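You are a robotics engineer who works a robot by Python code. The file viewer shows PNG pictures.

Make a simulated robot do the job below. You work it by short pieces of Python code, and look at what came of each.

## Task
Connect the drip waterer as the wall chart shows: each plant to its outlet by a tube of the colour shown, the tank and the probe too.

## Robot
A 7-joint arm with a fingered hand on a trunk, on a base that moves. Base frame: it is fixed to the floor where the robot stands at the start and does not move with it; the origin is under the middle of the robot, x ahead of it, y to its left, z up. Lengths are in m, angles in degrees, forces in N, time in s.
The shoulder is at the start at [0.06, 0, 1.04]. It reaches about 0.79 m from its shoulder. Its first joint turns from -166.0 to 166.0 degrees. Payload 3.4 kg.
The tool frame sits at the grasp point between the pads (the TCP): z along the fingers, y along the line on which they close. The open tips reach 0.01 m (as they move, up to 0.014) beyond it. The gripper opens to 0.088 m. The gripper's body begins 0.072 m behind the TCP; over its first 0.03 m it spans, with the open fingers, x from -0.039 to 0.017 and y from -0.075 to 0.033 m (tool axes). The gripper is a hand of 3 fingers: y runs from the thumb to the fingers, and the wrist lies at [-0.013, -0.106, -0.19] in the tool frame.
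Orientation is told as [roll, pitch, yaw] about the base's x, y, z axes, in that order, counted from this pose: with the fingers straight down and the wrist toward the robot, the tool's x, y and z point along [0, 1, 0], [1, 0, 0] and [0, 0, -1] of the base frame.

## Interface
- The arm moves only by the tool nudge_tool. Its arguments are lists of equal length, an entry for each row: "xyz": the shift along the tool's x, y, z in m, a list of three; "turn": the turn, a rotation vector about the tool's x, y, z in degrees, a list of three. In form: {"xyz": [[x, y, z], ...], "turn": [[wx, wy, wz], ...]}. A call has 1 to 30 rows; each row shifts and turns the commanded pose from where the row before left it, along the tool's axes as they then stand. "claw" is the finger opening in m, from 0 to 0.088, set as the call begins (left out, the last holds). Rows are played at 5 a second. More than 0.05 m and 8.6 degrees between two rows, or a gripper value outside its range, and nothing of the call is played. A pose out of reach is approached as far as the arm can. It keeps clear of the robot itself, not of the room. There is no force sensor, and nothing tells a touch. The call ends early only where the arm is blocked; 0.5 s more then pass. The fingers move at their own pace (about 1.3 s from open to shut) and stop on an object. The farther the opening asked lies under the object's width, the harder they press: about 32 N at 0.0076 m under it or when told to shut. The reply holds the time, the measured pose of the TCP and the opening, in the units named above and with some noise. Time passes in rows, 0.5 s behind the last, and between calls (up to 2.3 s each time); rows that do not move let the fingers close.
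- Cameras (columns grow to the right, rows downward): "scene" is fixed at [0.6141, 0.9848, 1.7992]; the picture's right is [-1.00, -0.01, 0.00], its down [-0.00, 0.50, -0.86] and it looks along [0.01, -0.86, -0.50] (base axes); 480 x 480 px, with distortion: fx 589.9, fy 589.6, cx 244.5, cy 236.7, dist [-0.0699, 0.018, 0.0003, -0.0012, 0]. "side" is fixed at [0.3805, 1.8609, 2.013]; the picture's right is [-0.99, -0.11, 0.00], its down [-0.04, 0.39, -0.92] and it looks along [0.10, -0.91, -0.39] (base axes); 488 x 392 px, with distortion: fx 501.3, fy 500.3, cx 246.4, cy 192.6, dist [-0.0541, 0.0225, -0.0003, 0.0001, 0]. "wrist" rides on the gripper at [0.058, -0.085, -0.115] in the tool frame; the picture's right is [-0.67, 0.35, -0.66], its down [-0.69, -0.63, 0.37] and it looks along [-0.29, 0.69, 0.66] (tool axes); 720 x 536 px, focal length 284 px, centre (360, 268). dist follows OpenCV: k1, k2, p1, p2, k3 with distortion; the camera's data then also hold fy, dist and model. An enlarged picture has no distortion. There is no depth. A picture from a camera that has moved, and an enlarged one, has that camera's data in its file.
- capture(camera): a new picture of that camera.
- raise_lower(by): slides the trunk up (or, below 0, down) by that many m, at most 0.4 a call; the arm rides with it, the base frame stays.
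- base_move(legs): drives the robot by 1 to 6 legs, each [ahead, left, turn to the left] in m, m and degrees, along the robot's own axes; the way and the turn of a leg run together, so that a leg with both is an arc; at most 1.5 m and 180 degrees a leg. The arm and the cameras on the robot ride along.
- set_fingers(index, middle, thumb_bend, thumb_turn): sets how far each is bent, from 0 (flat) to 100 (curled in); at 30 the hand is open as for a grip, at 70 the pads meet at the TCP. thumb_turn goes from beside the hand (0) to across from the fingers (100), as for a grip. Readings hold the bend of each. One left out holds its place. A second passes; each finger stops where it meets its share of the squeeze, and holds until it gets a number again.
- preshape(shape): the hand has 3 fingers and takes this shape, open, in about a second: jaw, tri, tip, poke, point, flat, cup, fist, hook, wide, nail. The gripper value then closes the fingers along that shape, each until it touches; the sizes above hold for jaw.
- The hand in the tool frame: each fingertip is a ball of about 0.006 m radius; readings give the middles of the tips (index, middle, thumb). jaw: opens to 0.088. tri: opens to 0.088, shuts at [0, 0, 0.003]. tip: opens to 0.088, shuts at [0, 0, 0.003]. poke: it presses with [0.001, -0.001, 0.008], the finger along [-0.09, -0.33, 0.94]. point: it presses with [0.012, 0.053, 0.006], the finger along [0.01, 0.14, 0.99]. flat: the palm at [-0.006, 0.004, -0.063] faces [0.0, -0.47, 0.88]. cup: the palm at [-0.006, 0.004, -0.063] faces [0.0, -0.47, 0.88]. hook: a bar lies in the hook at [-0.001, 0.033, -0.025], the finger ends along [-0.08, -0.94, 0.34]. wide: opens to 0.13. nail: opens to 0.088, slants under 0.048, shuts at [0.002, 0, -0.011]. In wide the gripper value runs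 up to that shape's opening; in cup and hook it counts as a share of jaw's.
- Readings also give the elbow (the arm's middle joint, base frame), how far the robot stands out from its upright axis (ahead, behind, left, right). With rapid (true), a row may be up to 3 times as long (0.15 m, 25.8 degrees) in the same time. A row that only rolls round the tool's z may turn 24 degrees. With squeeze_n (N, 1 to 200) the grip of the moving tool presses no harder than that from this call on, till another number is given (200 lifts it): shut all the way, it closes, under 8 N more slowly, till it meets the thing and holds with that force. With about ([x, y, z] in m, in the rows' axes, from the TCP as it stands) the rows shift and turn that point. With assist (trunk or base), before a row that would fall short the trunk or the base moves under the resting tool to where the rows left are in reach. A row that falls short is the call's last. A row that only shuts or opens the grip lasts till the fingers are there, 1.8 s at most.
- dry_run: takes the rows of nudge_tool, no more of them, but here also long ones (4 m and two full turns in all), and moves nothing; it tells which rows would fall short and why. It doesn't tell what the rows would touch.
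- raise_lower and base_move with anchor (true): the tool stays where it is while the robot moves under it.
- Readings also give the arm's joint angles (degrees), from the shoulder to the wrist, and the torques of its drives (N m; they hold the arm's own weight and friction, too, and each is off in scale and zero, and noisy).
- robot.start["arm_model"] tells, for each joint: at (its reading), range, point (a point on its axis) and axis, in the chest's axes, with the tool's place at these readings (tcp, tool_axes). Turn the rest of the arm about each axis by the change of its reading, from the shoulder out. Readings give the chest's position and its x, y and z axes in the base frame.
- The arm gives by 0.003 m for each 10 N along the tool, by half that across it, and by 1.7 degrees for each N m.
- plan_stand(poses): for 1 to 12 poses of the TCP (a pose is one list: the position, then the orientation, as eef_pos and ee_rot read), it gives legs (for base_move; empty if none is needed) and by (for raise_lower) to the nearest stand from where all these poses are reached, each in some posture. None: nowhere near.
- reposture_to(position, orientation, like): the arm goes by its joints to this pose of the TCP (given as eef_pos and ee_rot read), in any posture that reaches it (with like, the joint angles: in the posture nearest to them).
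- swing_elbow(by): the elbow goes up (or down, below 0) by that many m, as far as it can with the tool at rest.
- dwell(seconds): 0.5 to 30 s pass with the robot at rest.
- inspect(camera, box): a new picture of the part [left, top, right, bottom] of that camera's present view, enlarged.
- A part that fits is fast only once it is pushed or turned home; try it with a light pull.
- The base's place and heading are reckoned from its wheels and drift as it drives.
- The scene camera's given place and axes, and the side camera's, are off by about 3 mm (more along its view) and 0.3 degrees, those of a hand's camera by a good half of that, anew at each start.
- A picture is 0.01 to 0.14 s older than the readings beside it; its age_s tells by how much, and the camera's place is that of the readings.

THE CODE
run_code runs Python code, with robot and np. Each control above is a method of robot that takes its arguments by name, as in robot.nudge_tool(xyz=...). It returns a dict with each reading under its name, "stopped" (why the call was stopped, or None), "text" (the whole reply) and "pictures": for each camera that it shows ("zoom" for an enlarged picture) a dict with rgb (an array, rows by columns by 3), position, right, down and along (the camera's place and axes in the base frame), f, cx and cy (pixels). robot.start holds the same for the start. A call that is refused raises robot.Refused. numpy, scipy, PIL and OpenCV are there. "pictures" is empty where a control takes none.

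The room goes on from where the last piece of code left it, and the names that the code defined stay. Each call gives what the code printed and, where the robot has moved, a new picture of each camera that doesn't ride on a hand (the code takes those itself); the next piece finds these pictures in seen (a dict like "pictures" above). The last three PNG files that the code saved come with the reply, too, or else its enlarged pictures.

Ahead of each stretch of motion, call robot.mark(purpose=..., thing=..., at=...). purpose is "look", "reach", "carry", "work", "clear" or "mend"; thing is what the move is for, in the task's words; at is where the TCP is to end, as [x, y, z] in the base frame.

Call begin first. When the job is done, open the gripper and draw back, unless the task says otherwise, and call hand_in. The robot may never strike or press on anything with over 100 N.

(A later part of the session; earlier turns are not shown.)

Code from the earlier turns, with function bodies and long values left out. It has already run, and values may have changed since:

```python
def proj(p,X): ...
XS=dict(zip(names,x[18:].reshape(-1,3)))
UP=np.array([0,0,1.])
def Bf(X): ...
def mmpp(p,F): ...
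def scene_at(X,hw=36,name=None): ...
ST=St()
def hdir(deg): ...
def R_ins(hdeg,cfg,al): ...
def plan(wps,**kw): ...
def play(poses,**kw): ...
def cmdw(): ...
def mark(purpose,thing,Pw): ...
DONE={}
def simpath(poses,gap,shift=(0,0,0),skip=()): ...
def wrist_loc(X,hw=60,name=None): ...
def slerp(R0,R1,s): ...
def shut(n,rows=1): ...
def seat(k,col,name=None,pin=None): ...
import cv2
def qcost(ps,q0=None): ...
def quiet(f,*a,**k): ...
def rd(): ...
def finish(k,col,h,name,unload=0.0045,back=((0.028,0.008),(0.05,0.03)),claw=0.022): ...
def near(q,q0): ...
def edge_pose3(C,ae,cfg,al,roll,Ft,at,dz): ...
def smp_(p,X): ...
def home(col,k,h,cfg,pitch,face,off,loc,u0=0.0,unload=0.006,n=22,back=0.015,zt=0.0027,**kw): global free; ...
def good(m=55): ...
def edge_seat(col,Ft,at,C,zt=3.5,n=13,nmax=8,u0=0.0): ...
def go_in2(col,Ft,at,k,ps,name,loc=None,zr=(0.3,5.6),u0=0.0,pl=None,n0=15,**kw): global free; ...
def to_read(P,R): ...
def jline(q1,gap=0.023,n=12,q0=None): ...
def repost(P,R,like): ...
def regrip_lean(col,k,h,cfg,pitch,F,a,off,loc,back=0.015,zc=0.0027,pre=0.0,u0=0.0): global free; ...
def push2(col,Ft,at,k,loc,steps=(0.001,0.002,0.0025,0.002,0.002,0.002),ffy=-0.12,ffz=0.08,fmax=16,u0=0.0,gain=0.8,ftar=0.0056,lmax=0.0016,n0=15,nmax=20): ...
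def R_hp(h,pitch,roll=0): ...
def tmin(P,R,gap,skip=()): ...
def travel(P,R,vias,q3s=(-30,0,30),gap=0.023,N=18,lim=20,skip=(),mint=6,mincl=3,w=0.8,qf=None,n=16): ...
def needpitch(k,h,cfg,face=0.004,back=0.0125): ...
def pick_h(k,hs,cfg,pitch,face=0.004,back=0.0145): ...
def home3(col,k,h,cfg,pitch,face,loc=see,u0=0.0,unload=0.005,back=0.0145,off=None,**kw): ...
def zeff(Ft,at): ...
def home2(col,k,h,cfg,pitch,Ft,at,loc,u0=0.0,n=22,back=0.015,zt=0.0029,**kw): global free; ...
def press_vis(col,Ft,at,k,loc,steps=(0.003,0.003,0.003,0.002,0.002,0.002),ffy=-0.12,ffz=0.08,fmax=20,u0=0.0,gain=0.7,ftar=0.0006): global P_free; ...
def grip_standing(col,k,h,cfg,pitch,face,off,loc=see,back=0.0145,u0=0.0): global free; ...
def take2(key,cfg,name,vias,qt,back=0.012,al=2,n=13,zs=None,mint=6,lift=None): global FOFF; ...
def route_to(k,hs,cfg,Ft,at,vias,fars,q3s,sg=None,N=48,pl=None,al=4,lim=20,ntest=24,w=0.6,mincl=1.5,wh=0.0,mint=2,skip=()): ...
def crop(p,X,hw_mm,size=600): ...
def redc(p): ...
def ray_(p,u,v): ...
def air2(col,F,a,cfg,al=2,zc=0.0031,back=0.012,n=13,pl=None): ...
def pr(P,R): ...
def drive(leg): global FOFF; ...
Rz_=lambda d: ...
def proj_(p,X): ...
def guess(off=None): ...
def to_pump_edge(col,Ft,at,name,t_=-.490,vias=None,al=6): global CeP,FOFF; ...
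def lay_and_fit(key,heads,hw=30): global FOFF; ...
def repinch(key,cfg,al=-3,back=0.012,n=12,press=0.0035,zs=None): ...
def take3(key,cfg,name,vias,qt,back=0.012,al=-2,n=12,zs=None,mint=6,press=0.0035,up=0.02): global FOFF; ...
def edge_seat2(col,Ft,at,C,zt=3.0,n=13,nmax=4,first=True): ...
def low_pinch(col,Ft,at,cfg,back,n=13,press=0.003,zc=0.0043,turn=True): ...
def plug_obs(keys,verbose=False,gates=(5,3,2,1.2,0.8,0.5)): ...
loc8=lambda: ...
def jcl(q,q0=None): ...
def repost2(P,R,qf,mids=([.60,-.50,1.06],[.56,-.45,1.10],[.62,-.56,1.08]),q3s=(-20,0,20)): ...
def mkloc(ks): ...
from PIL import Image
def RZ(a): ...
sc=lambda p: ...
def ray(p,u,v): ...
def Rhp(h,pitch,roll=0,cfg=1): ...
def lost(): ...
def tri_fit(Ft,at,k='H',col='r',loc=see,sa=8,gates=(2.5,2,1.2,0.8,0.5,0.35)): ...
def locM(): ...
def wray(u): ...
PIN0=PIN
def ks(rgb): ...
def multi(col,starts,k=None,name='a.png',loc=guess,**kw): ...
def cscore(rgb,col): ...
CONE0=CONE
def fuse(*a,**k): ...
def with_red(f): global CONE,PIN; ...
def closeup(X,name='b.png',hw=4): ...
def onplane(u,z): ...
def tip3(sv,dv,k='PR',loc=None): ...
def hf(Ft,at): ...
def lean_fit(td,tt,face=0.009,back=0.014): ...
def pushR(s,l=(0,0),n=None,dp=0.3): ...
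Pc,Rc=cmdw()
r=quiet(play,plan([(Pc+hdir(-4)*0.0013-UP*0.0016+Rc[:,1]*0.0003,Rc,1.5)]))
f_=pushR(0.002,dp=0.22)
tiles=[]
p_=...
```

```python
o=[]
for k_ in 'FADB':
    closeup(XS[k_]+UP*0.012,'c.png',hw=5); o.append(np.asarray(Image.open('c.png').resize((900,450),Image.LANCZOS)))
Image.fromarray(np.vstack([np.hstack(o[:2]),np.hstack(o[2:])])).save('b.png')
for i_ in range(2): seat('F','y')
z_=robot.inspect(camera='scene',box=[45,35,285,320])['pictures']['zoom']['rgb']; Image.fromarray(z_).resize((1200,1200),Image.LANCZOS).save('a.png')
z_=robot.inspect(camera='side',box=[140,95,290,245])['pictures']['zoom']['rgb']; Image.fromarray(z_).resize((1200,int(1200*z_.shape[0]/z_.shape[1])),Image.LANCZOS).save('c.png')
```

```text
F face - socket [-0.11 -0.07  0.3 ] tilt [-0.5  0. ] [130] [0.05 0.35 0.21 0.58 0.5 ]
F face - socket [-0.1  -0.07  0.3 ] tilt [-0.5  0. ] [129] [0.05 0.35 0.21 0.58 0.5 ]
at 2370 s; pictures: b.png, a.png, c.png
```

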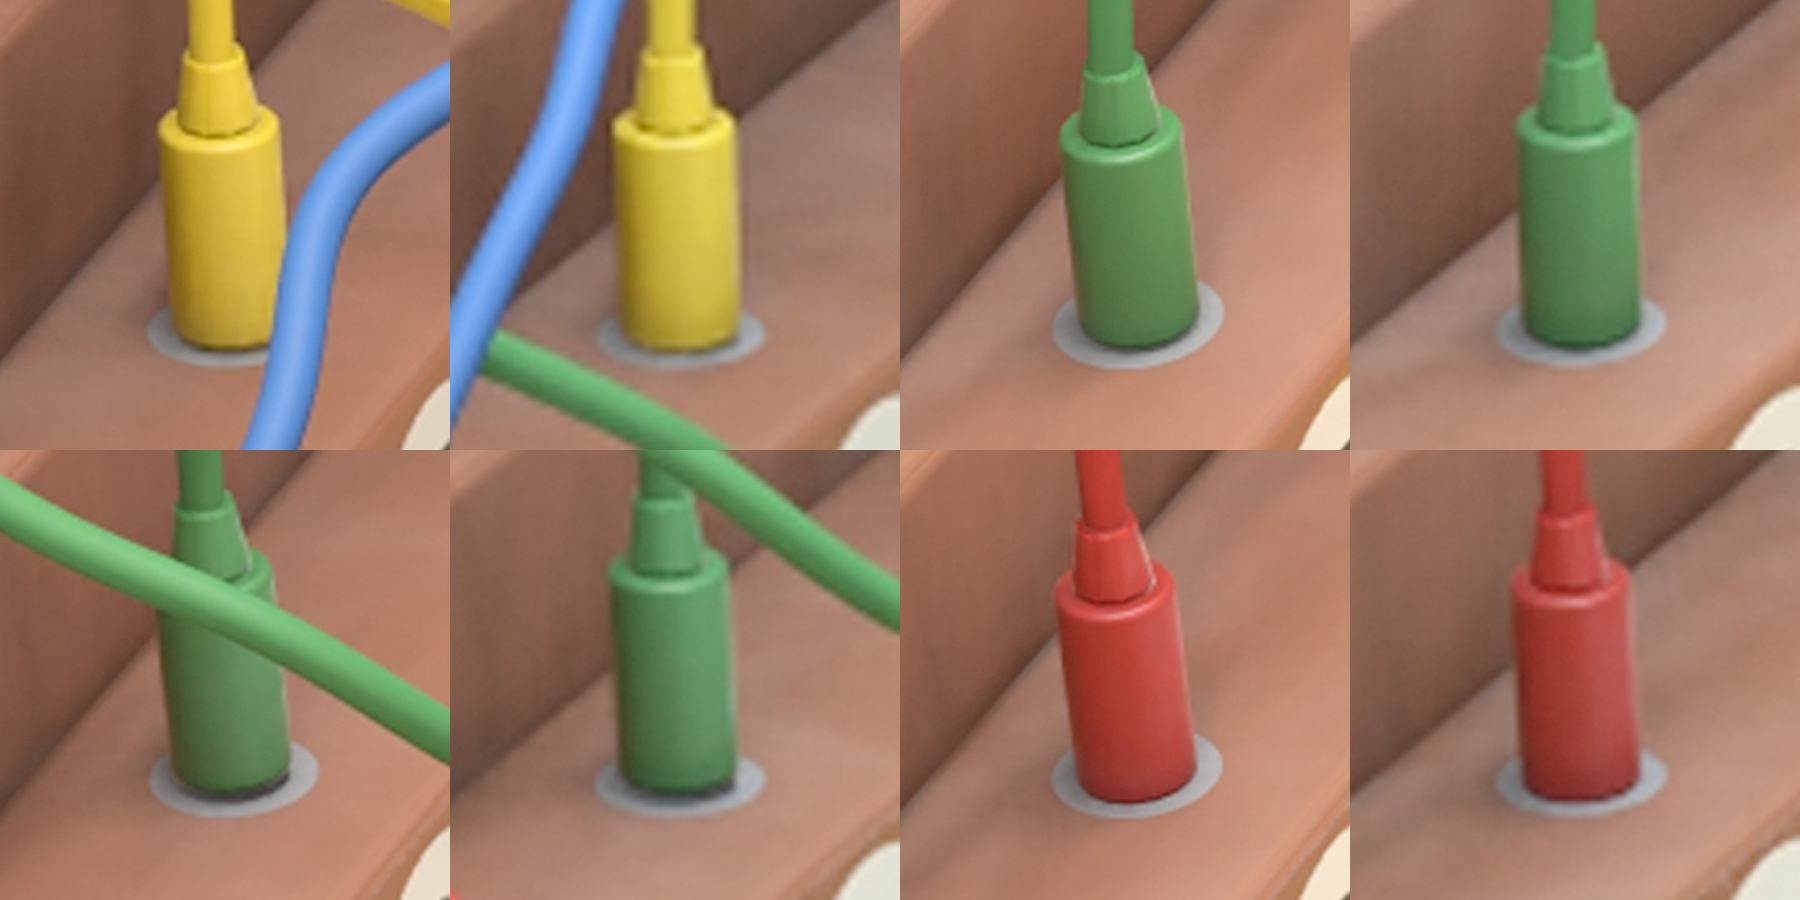

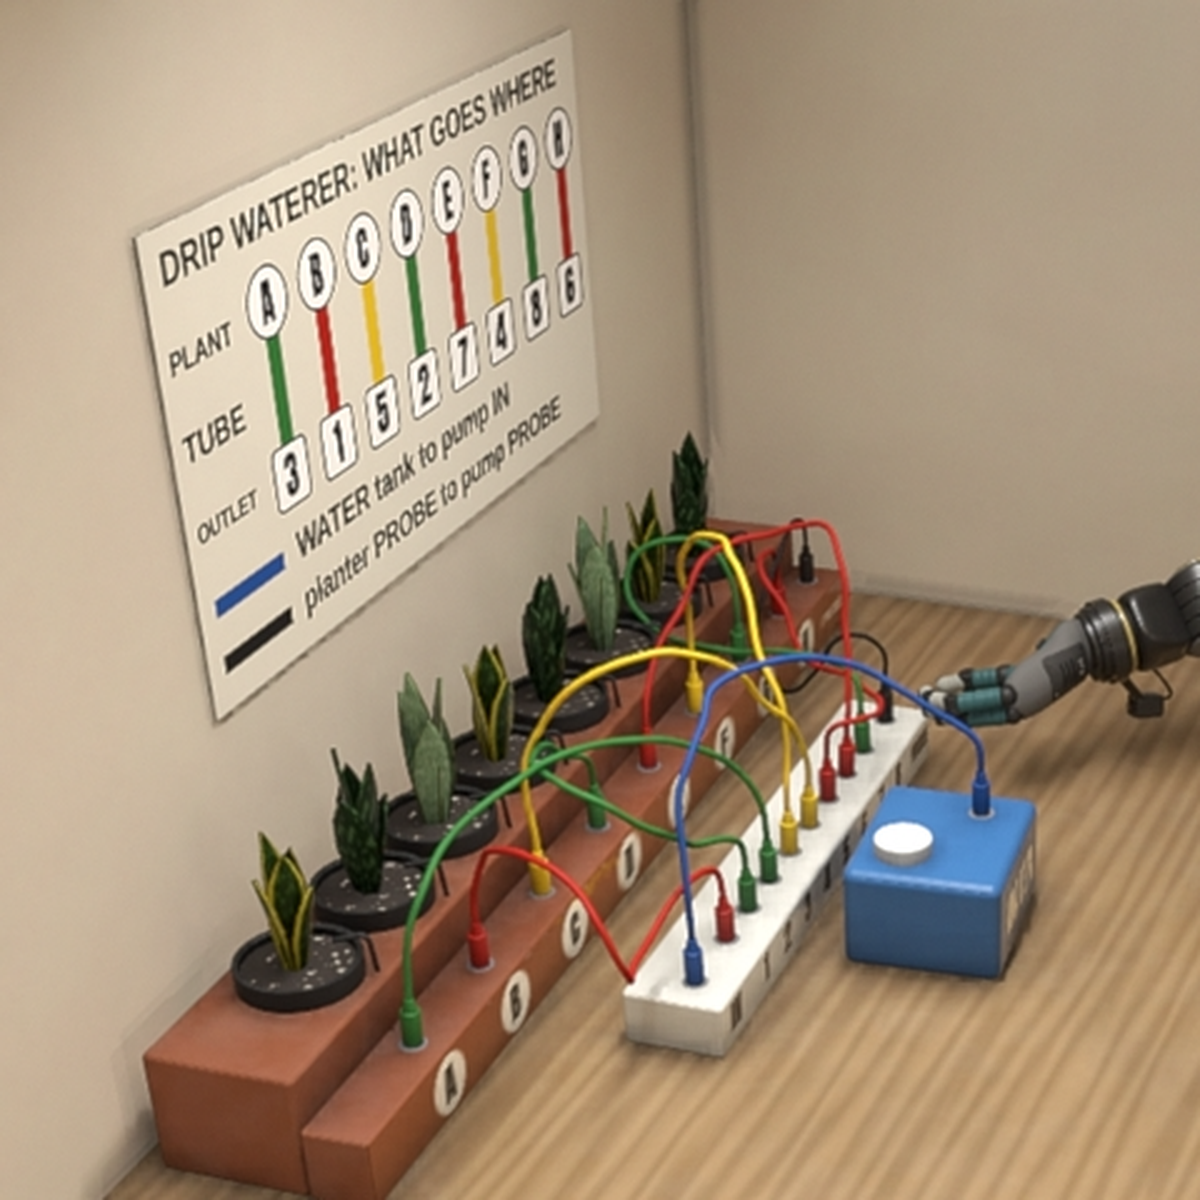

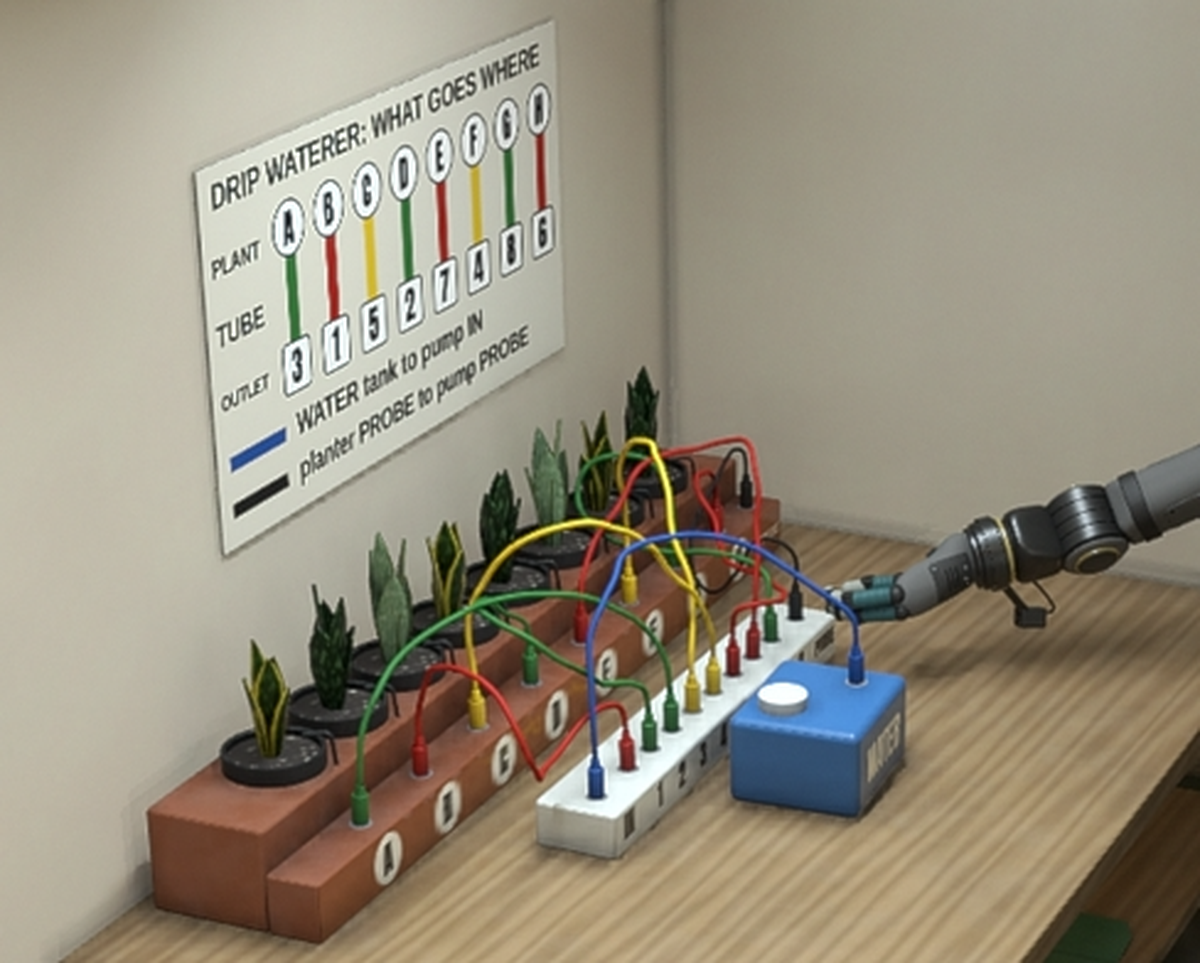

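```python
Pc,Rc=cmdw(); Pe=Pc+Bf([-.09,-.02,.10]); Re=R_ins(-8,1,22)
p1=plan([(Pc+Bf([-.035,-.008,.025]),slerp(Rc,Re,.35),3),(Pe,Re,4)]); q_=qcost(p1); c_=simpath(p1,0.06)[1]; print(q_,c_[:3],tmin(Pe,Re,0.06))
if q_[3]<0.002 and q_[0]<20 and c_[0][1]>3:
    mark('clear','drip waterer',Pe); r=quiet(play,p1,claw=0.06,squeeze_n=200); print(r['stopped'],r['joint angles'],r['finger_gap'])
p_=scene_at(Bf([.85,-.5,.95]),70); Image.fromarray(p_['rgb']).resize((900,900)).save('a.png')
```

```text
(np.float64(10.321687447154076), np.float64(200.2549681994652), np.float64(18.8), 4.56515031025372e-05, [132, 26, 113, 125, -115, -36, -1]) [('itip-pump', 24.8), ('cam-table', 30.7), ('index-pump', 30.7)] (136.1, 'r2', 'mtip')
None [131.5, 25.9, 112.8, 125.1, -114.9, -35.2, -0.5] 0.0628
at 2372 s; pictures: scene, side, a.png
```

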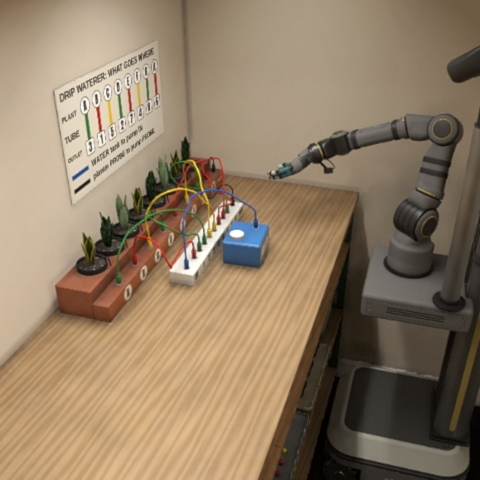

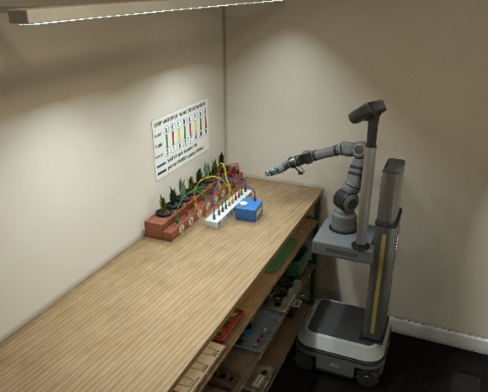

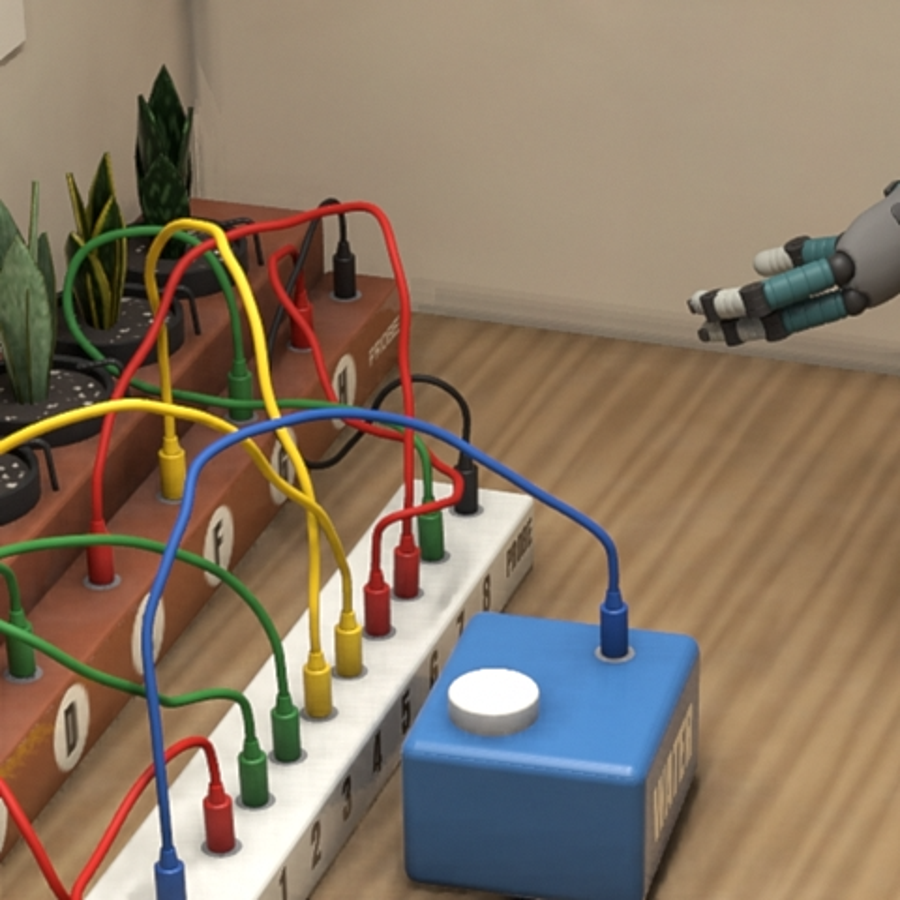

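Request:
hand_in()

```text
Handed in.
```

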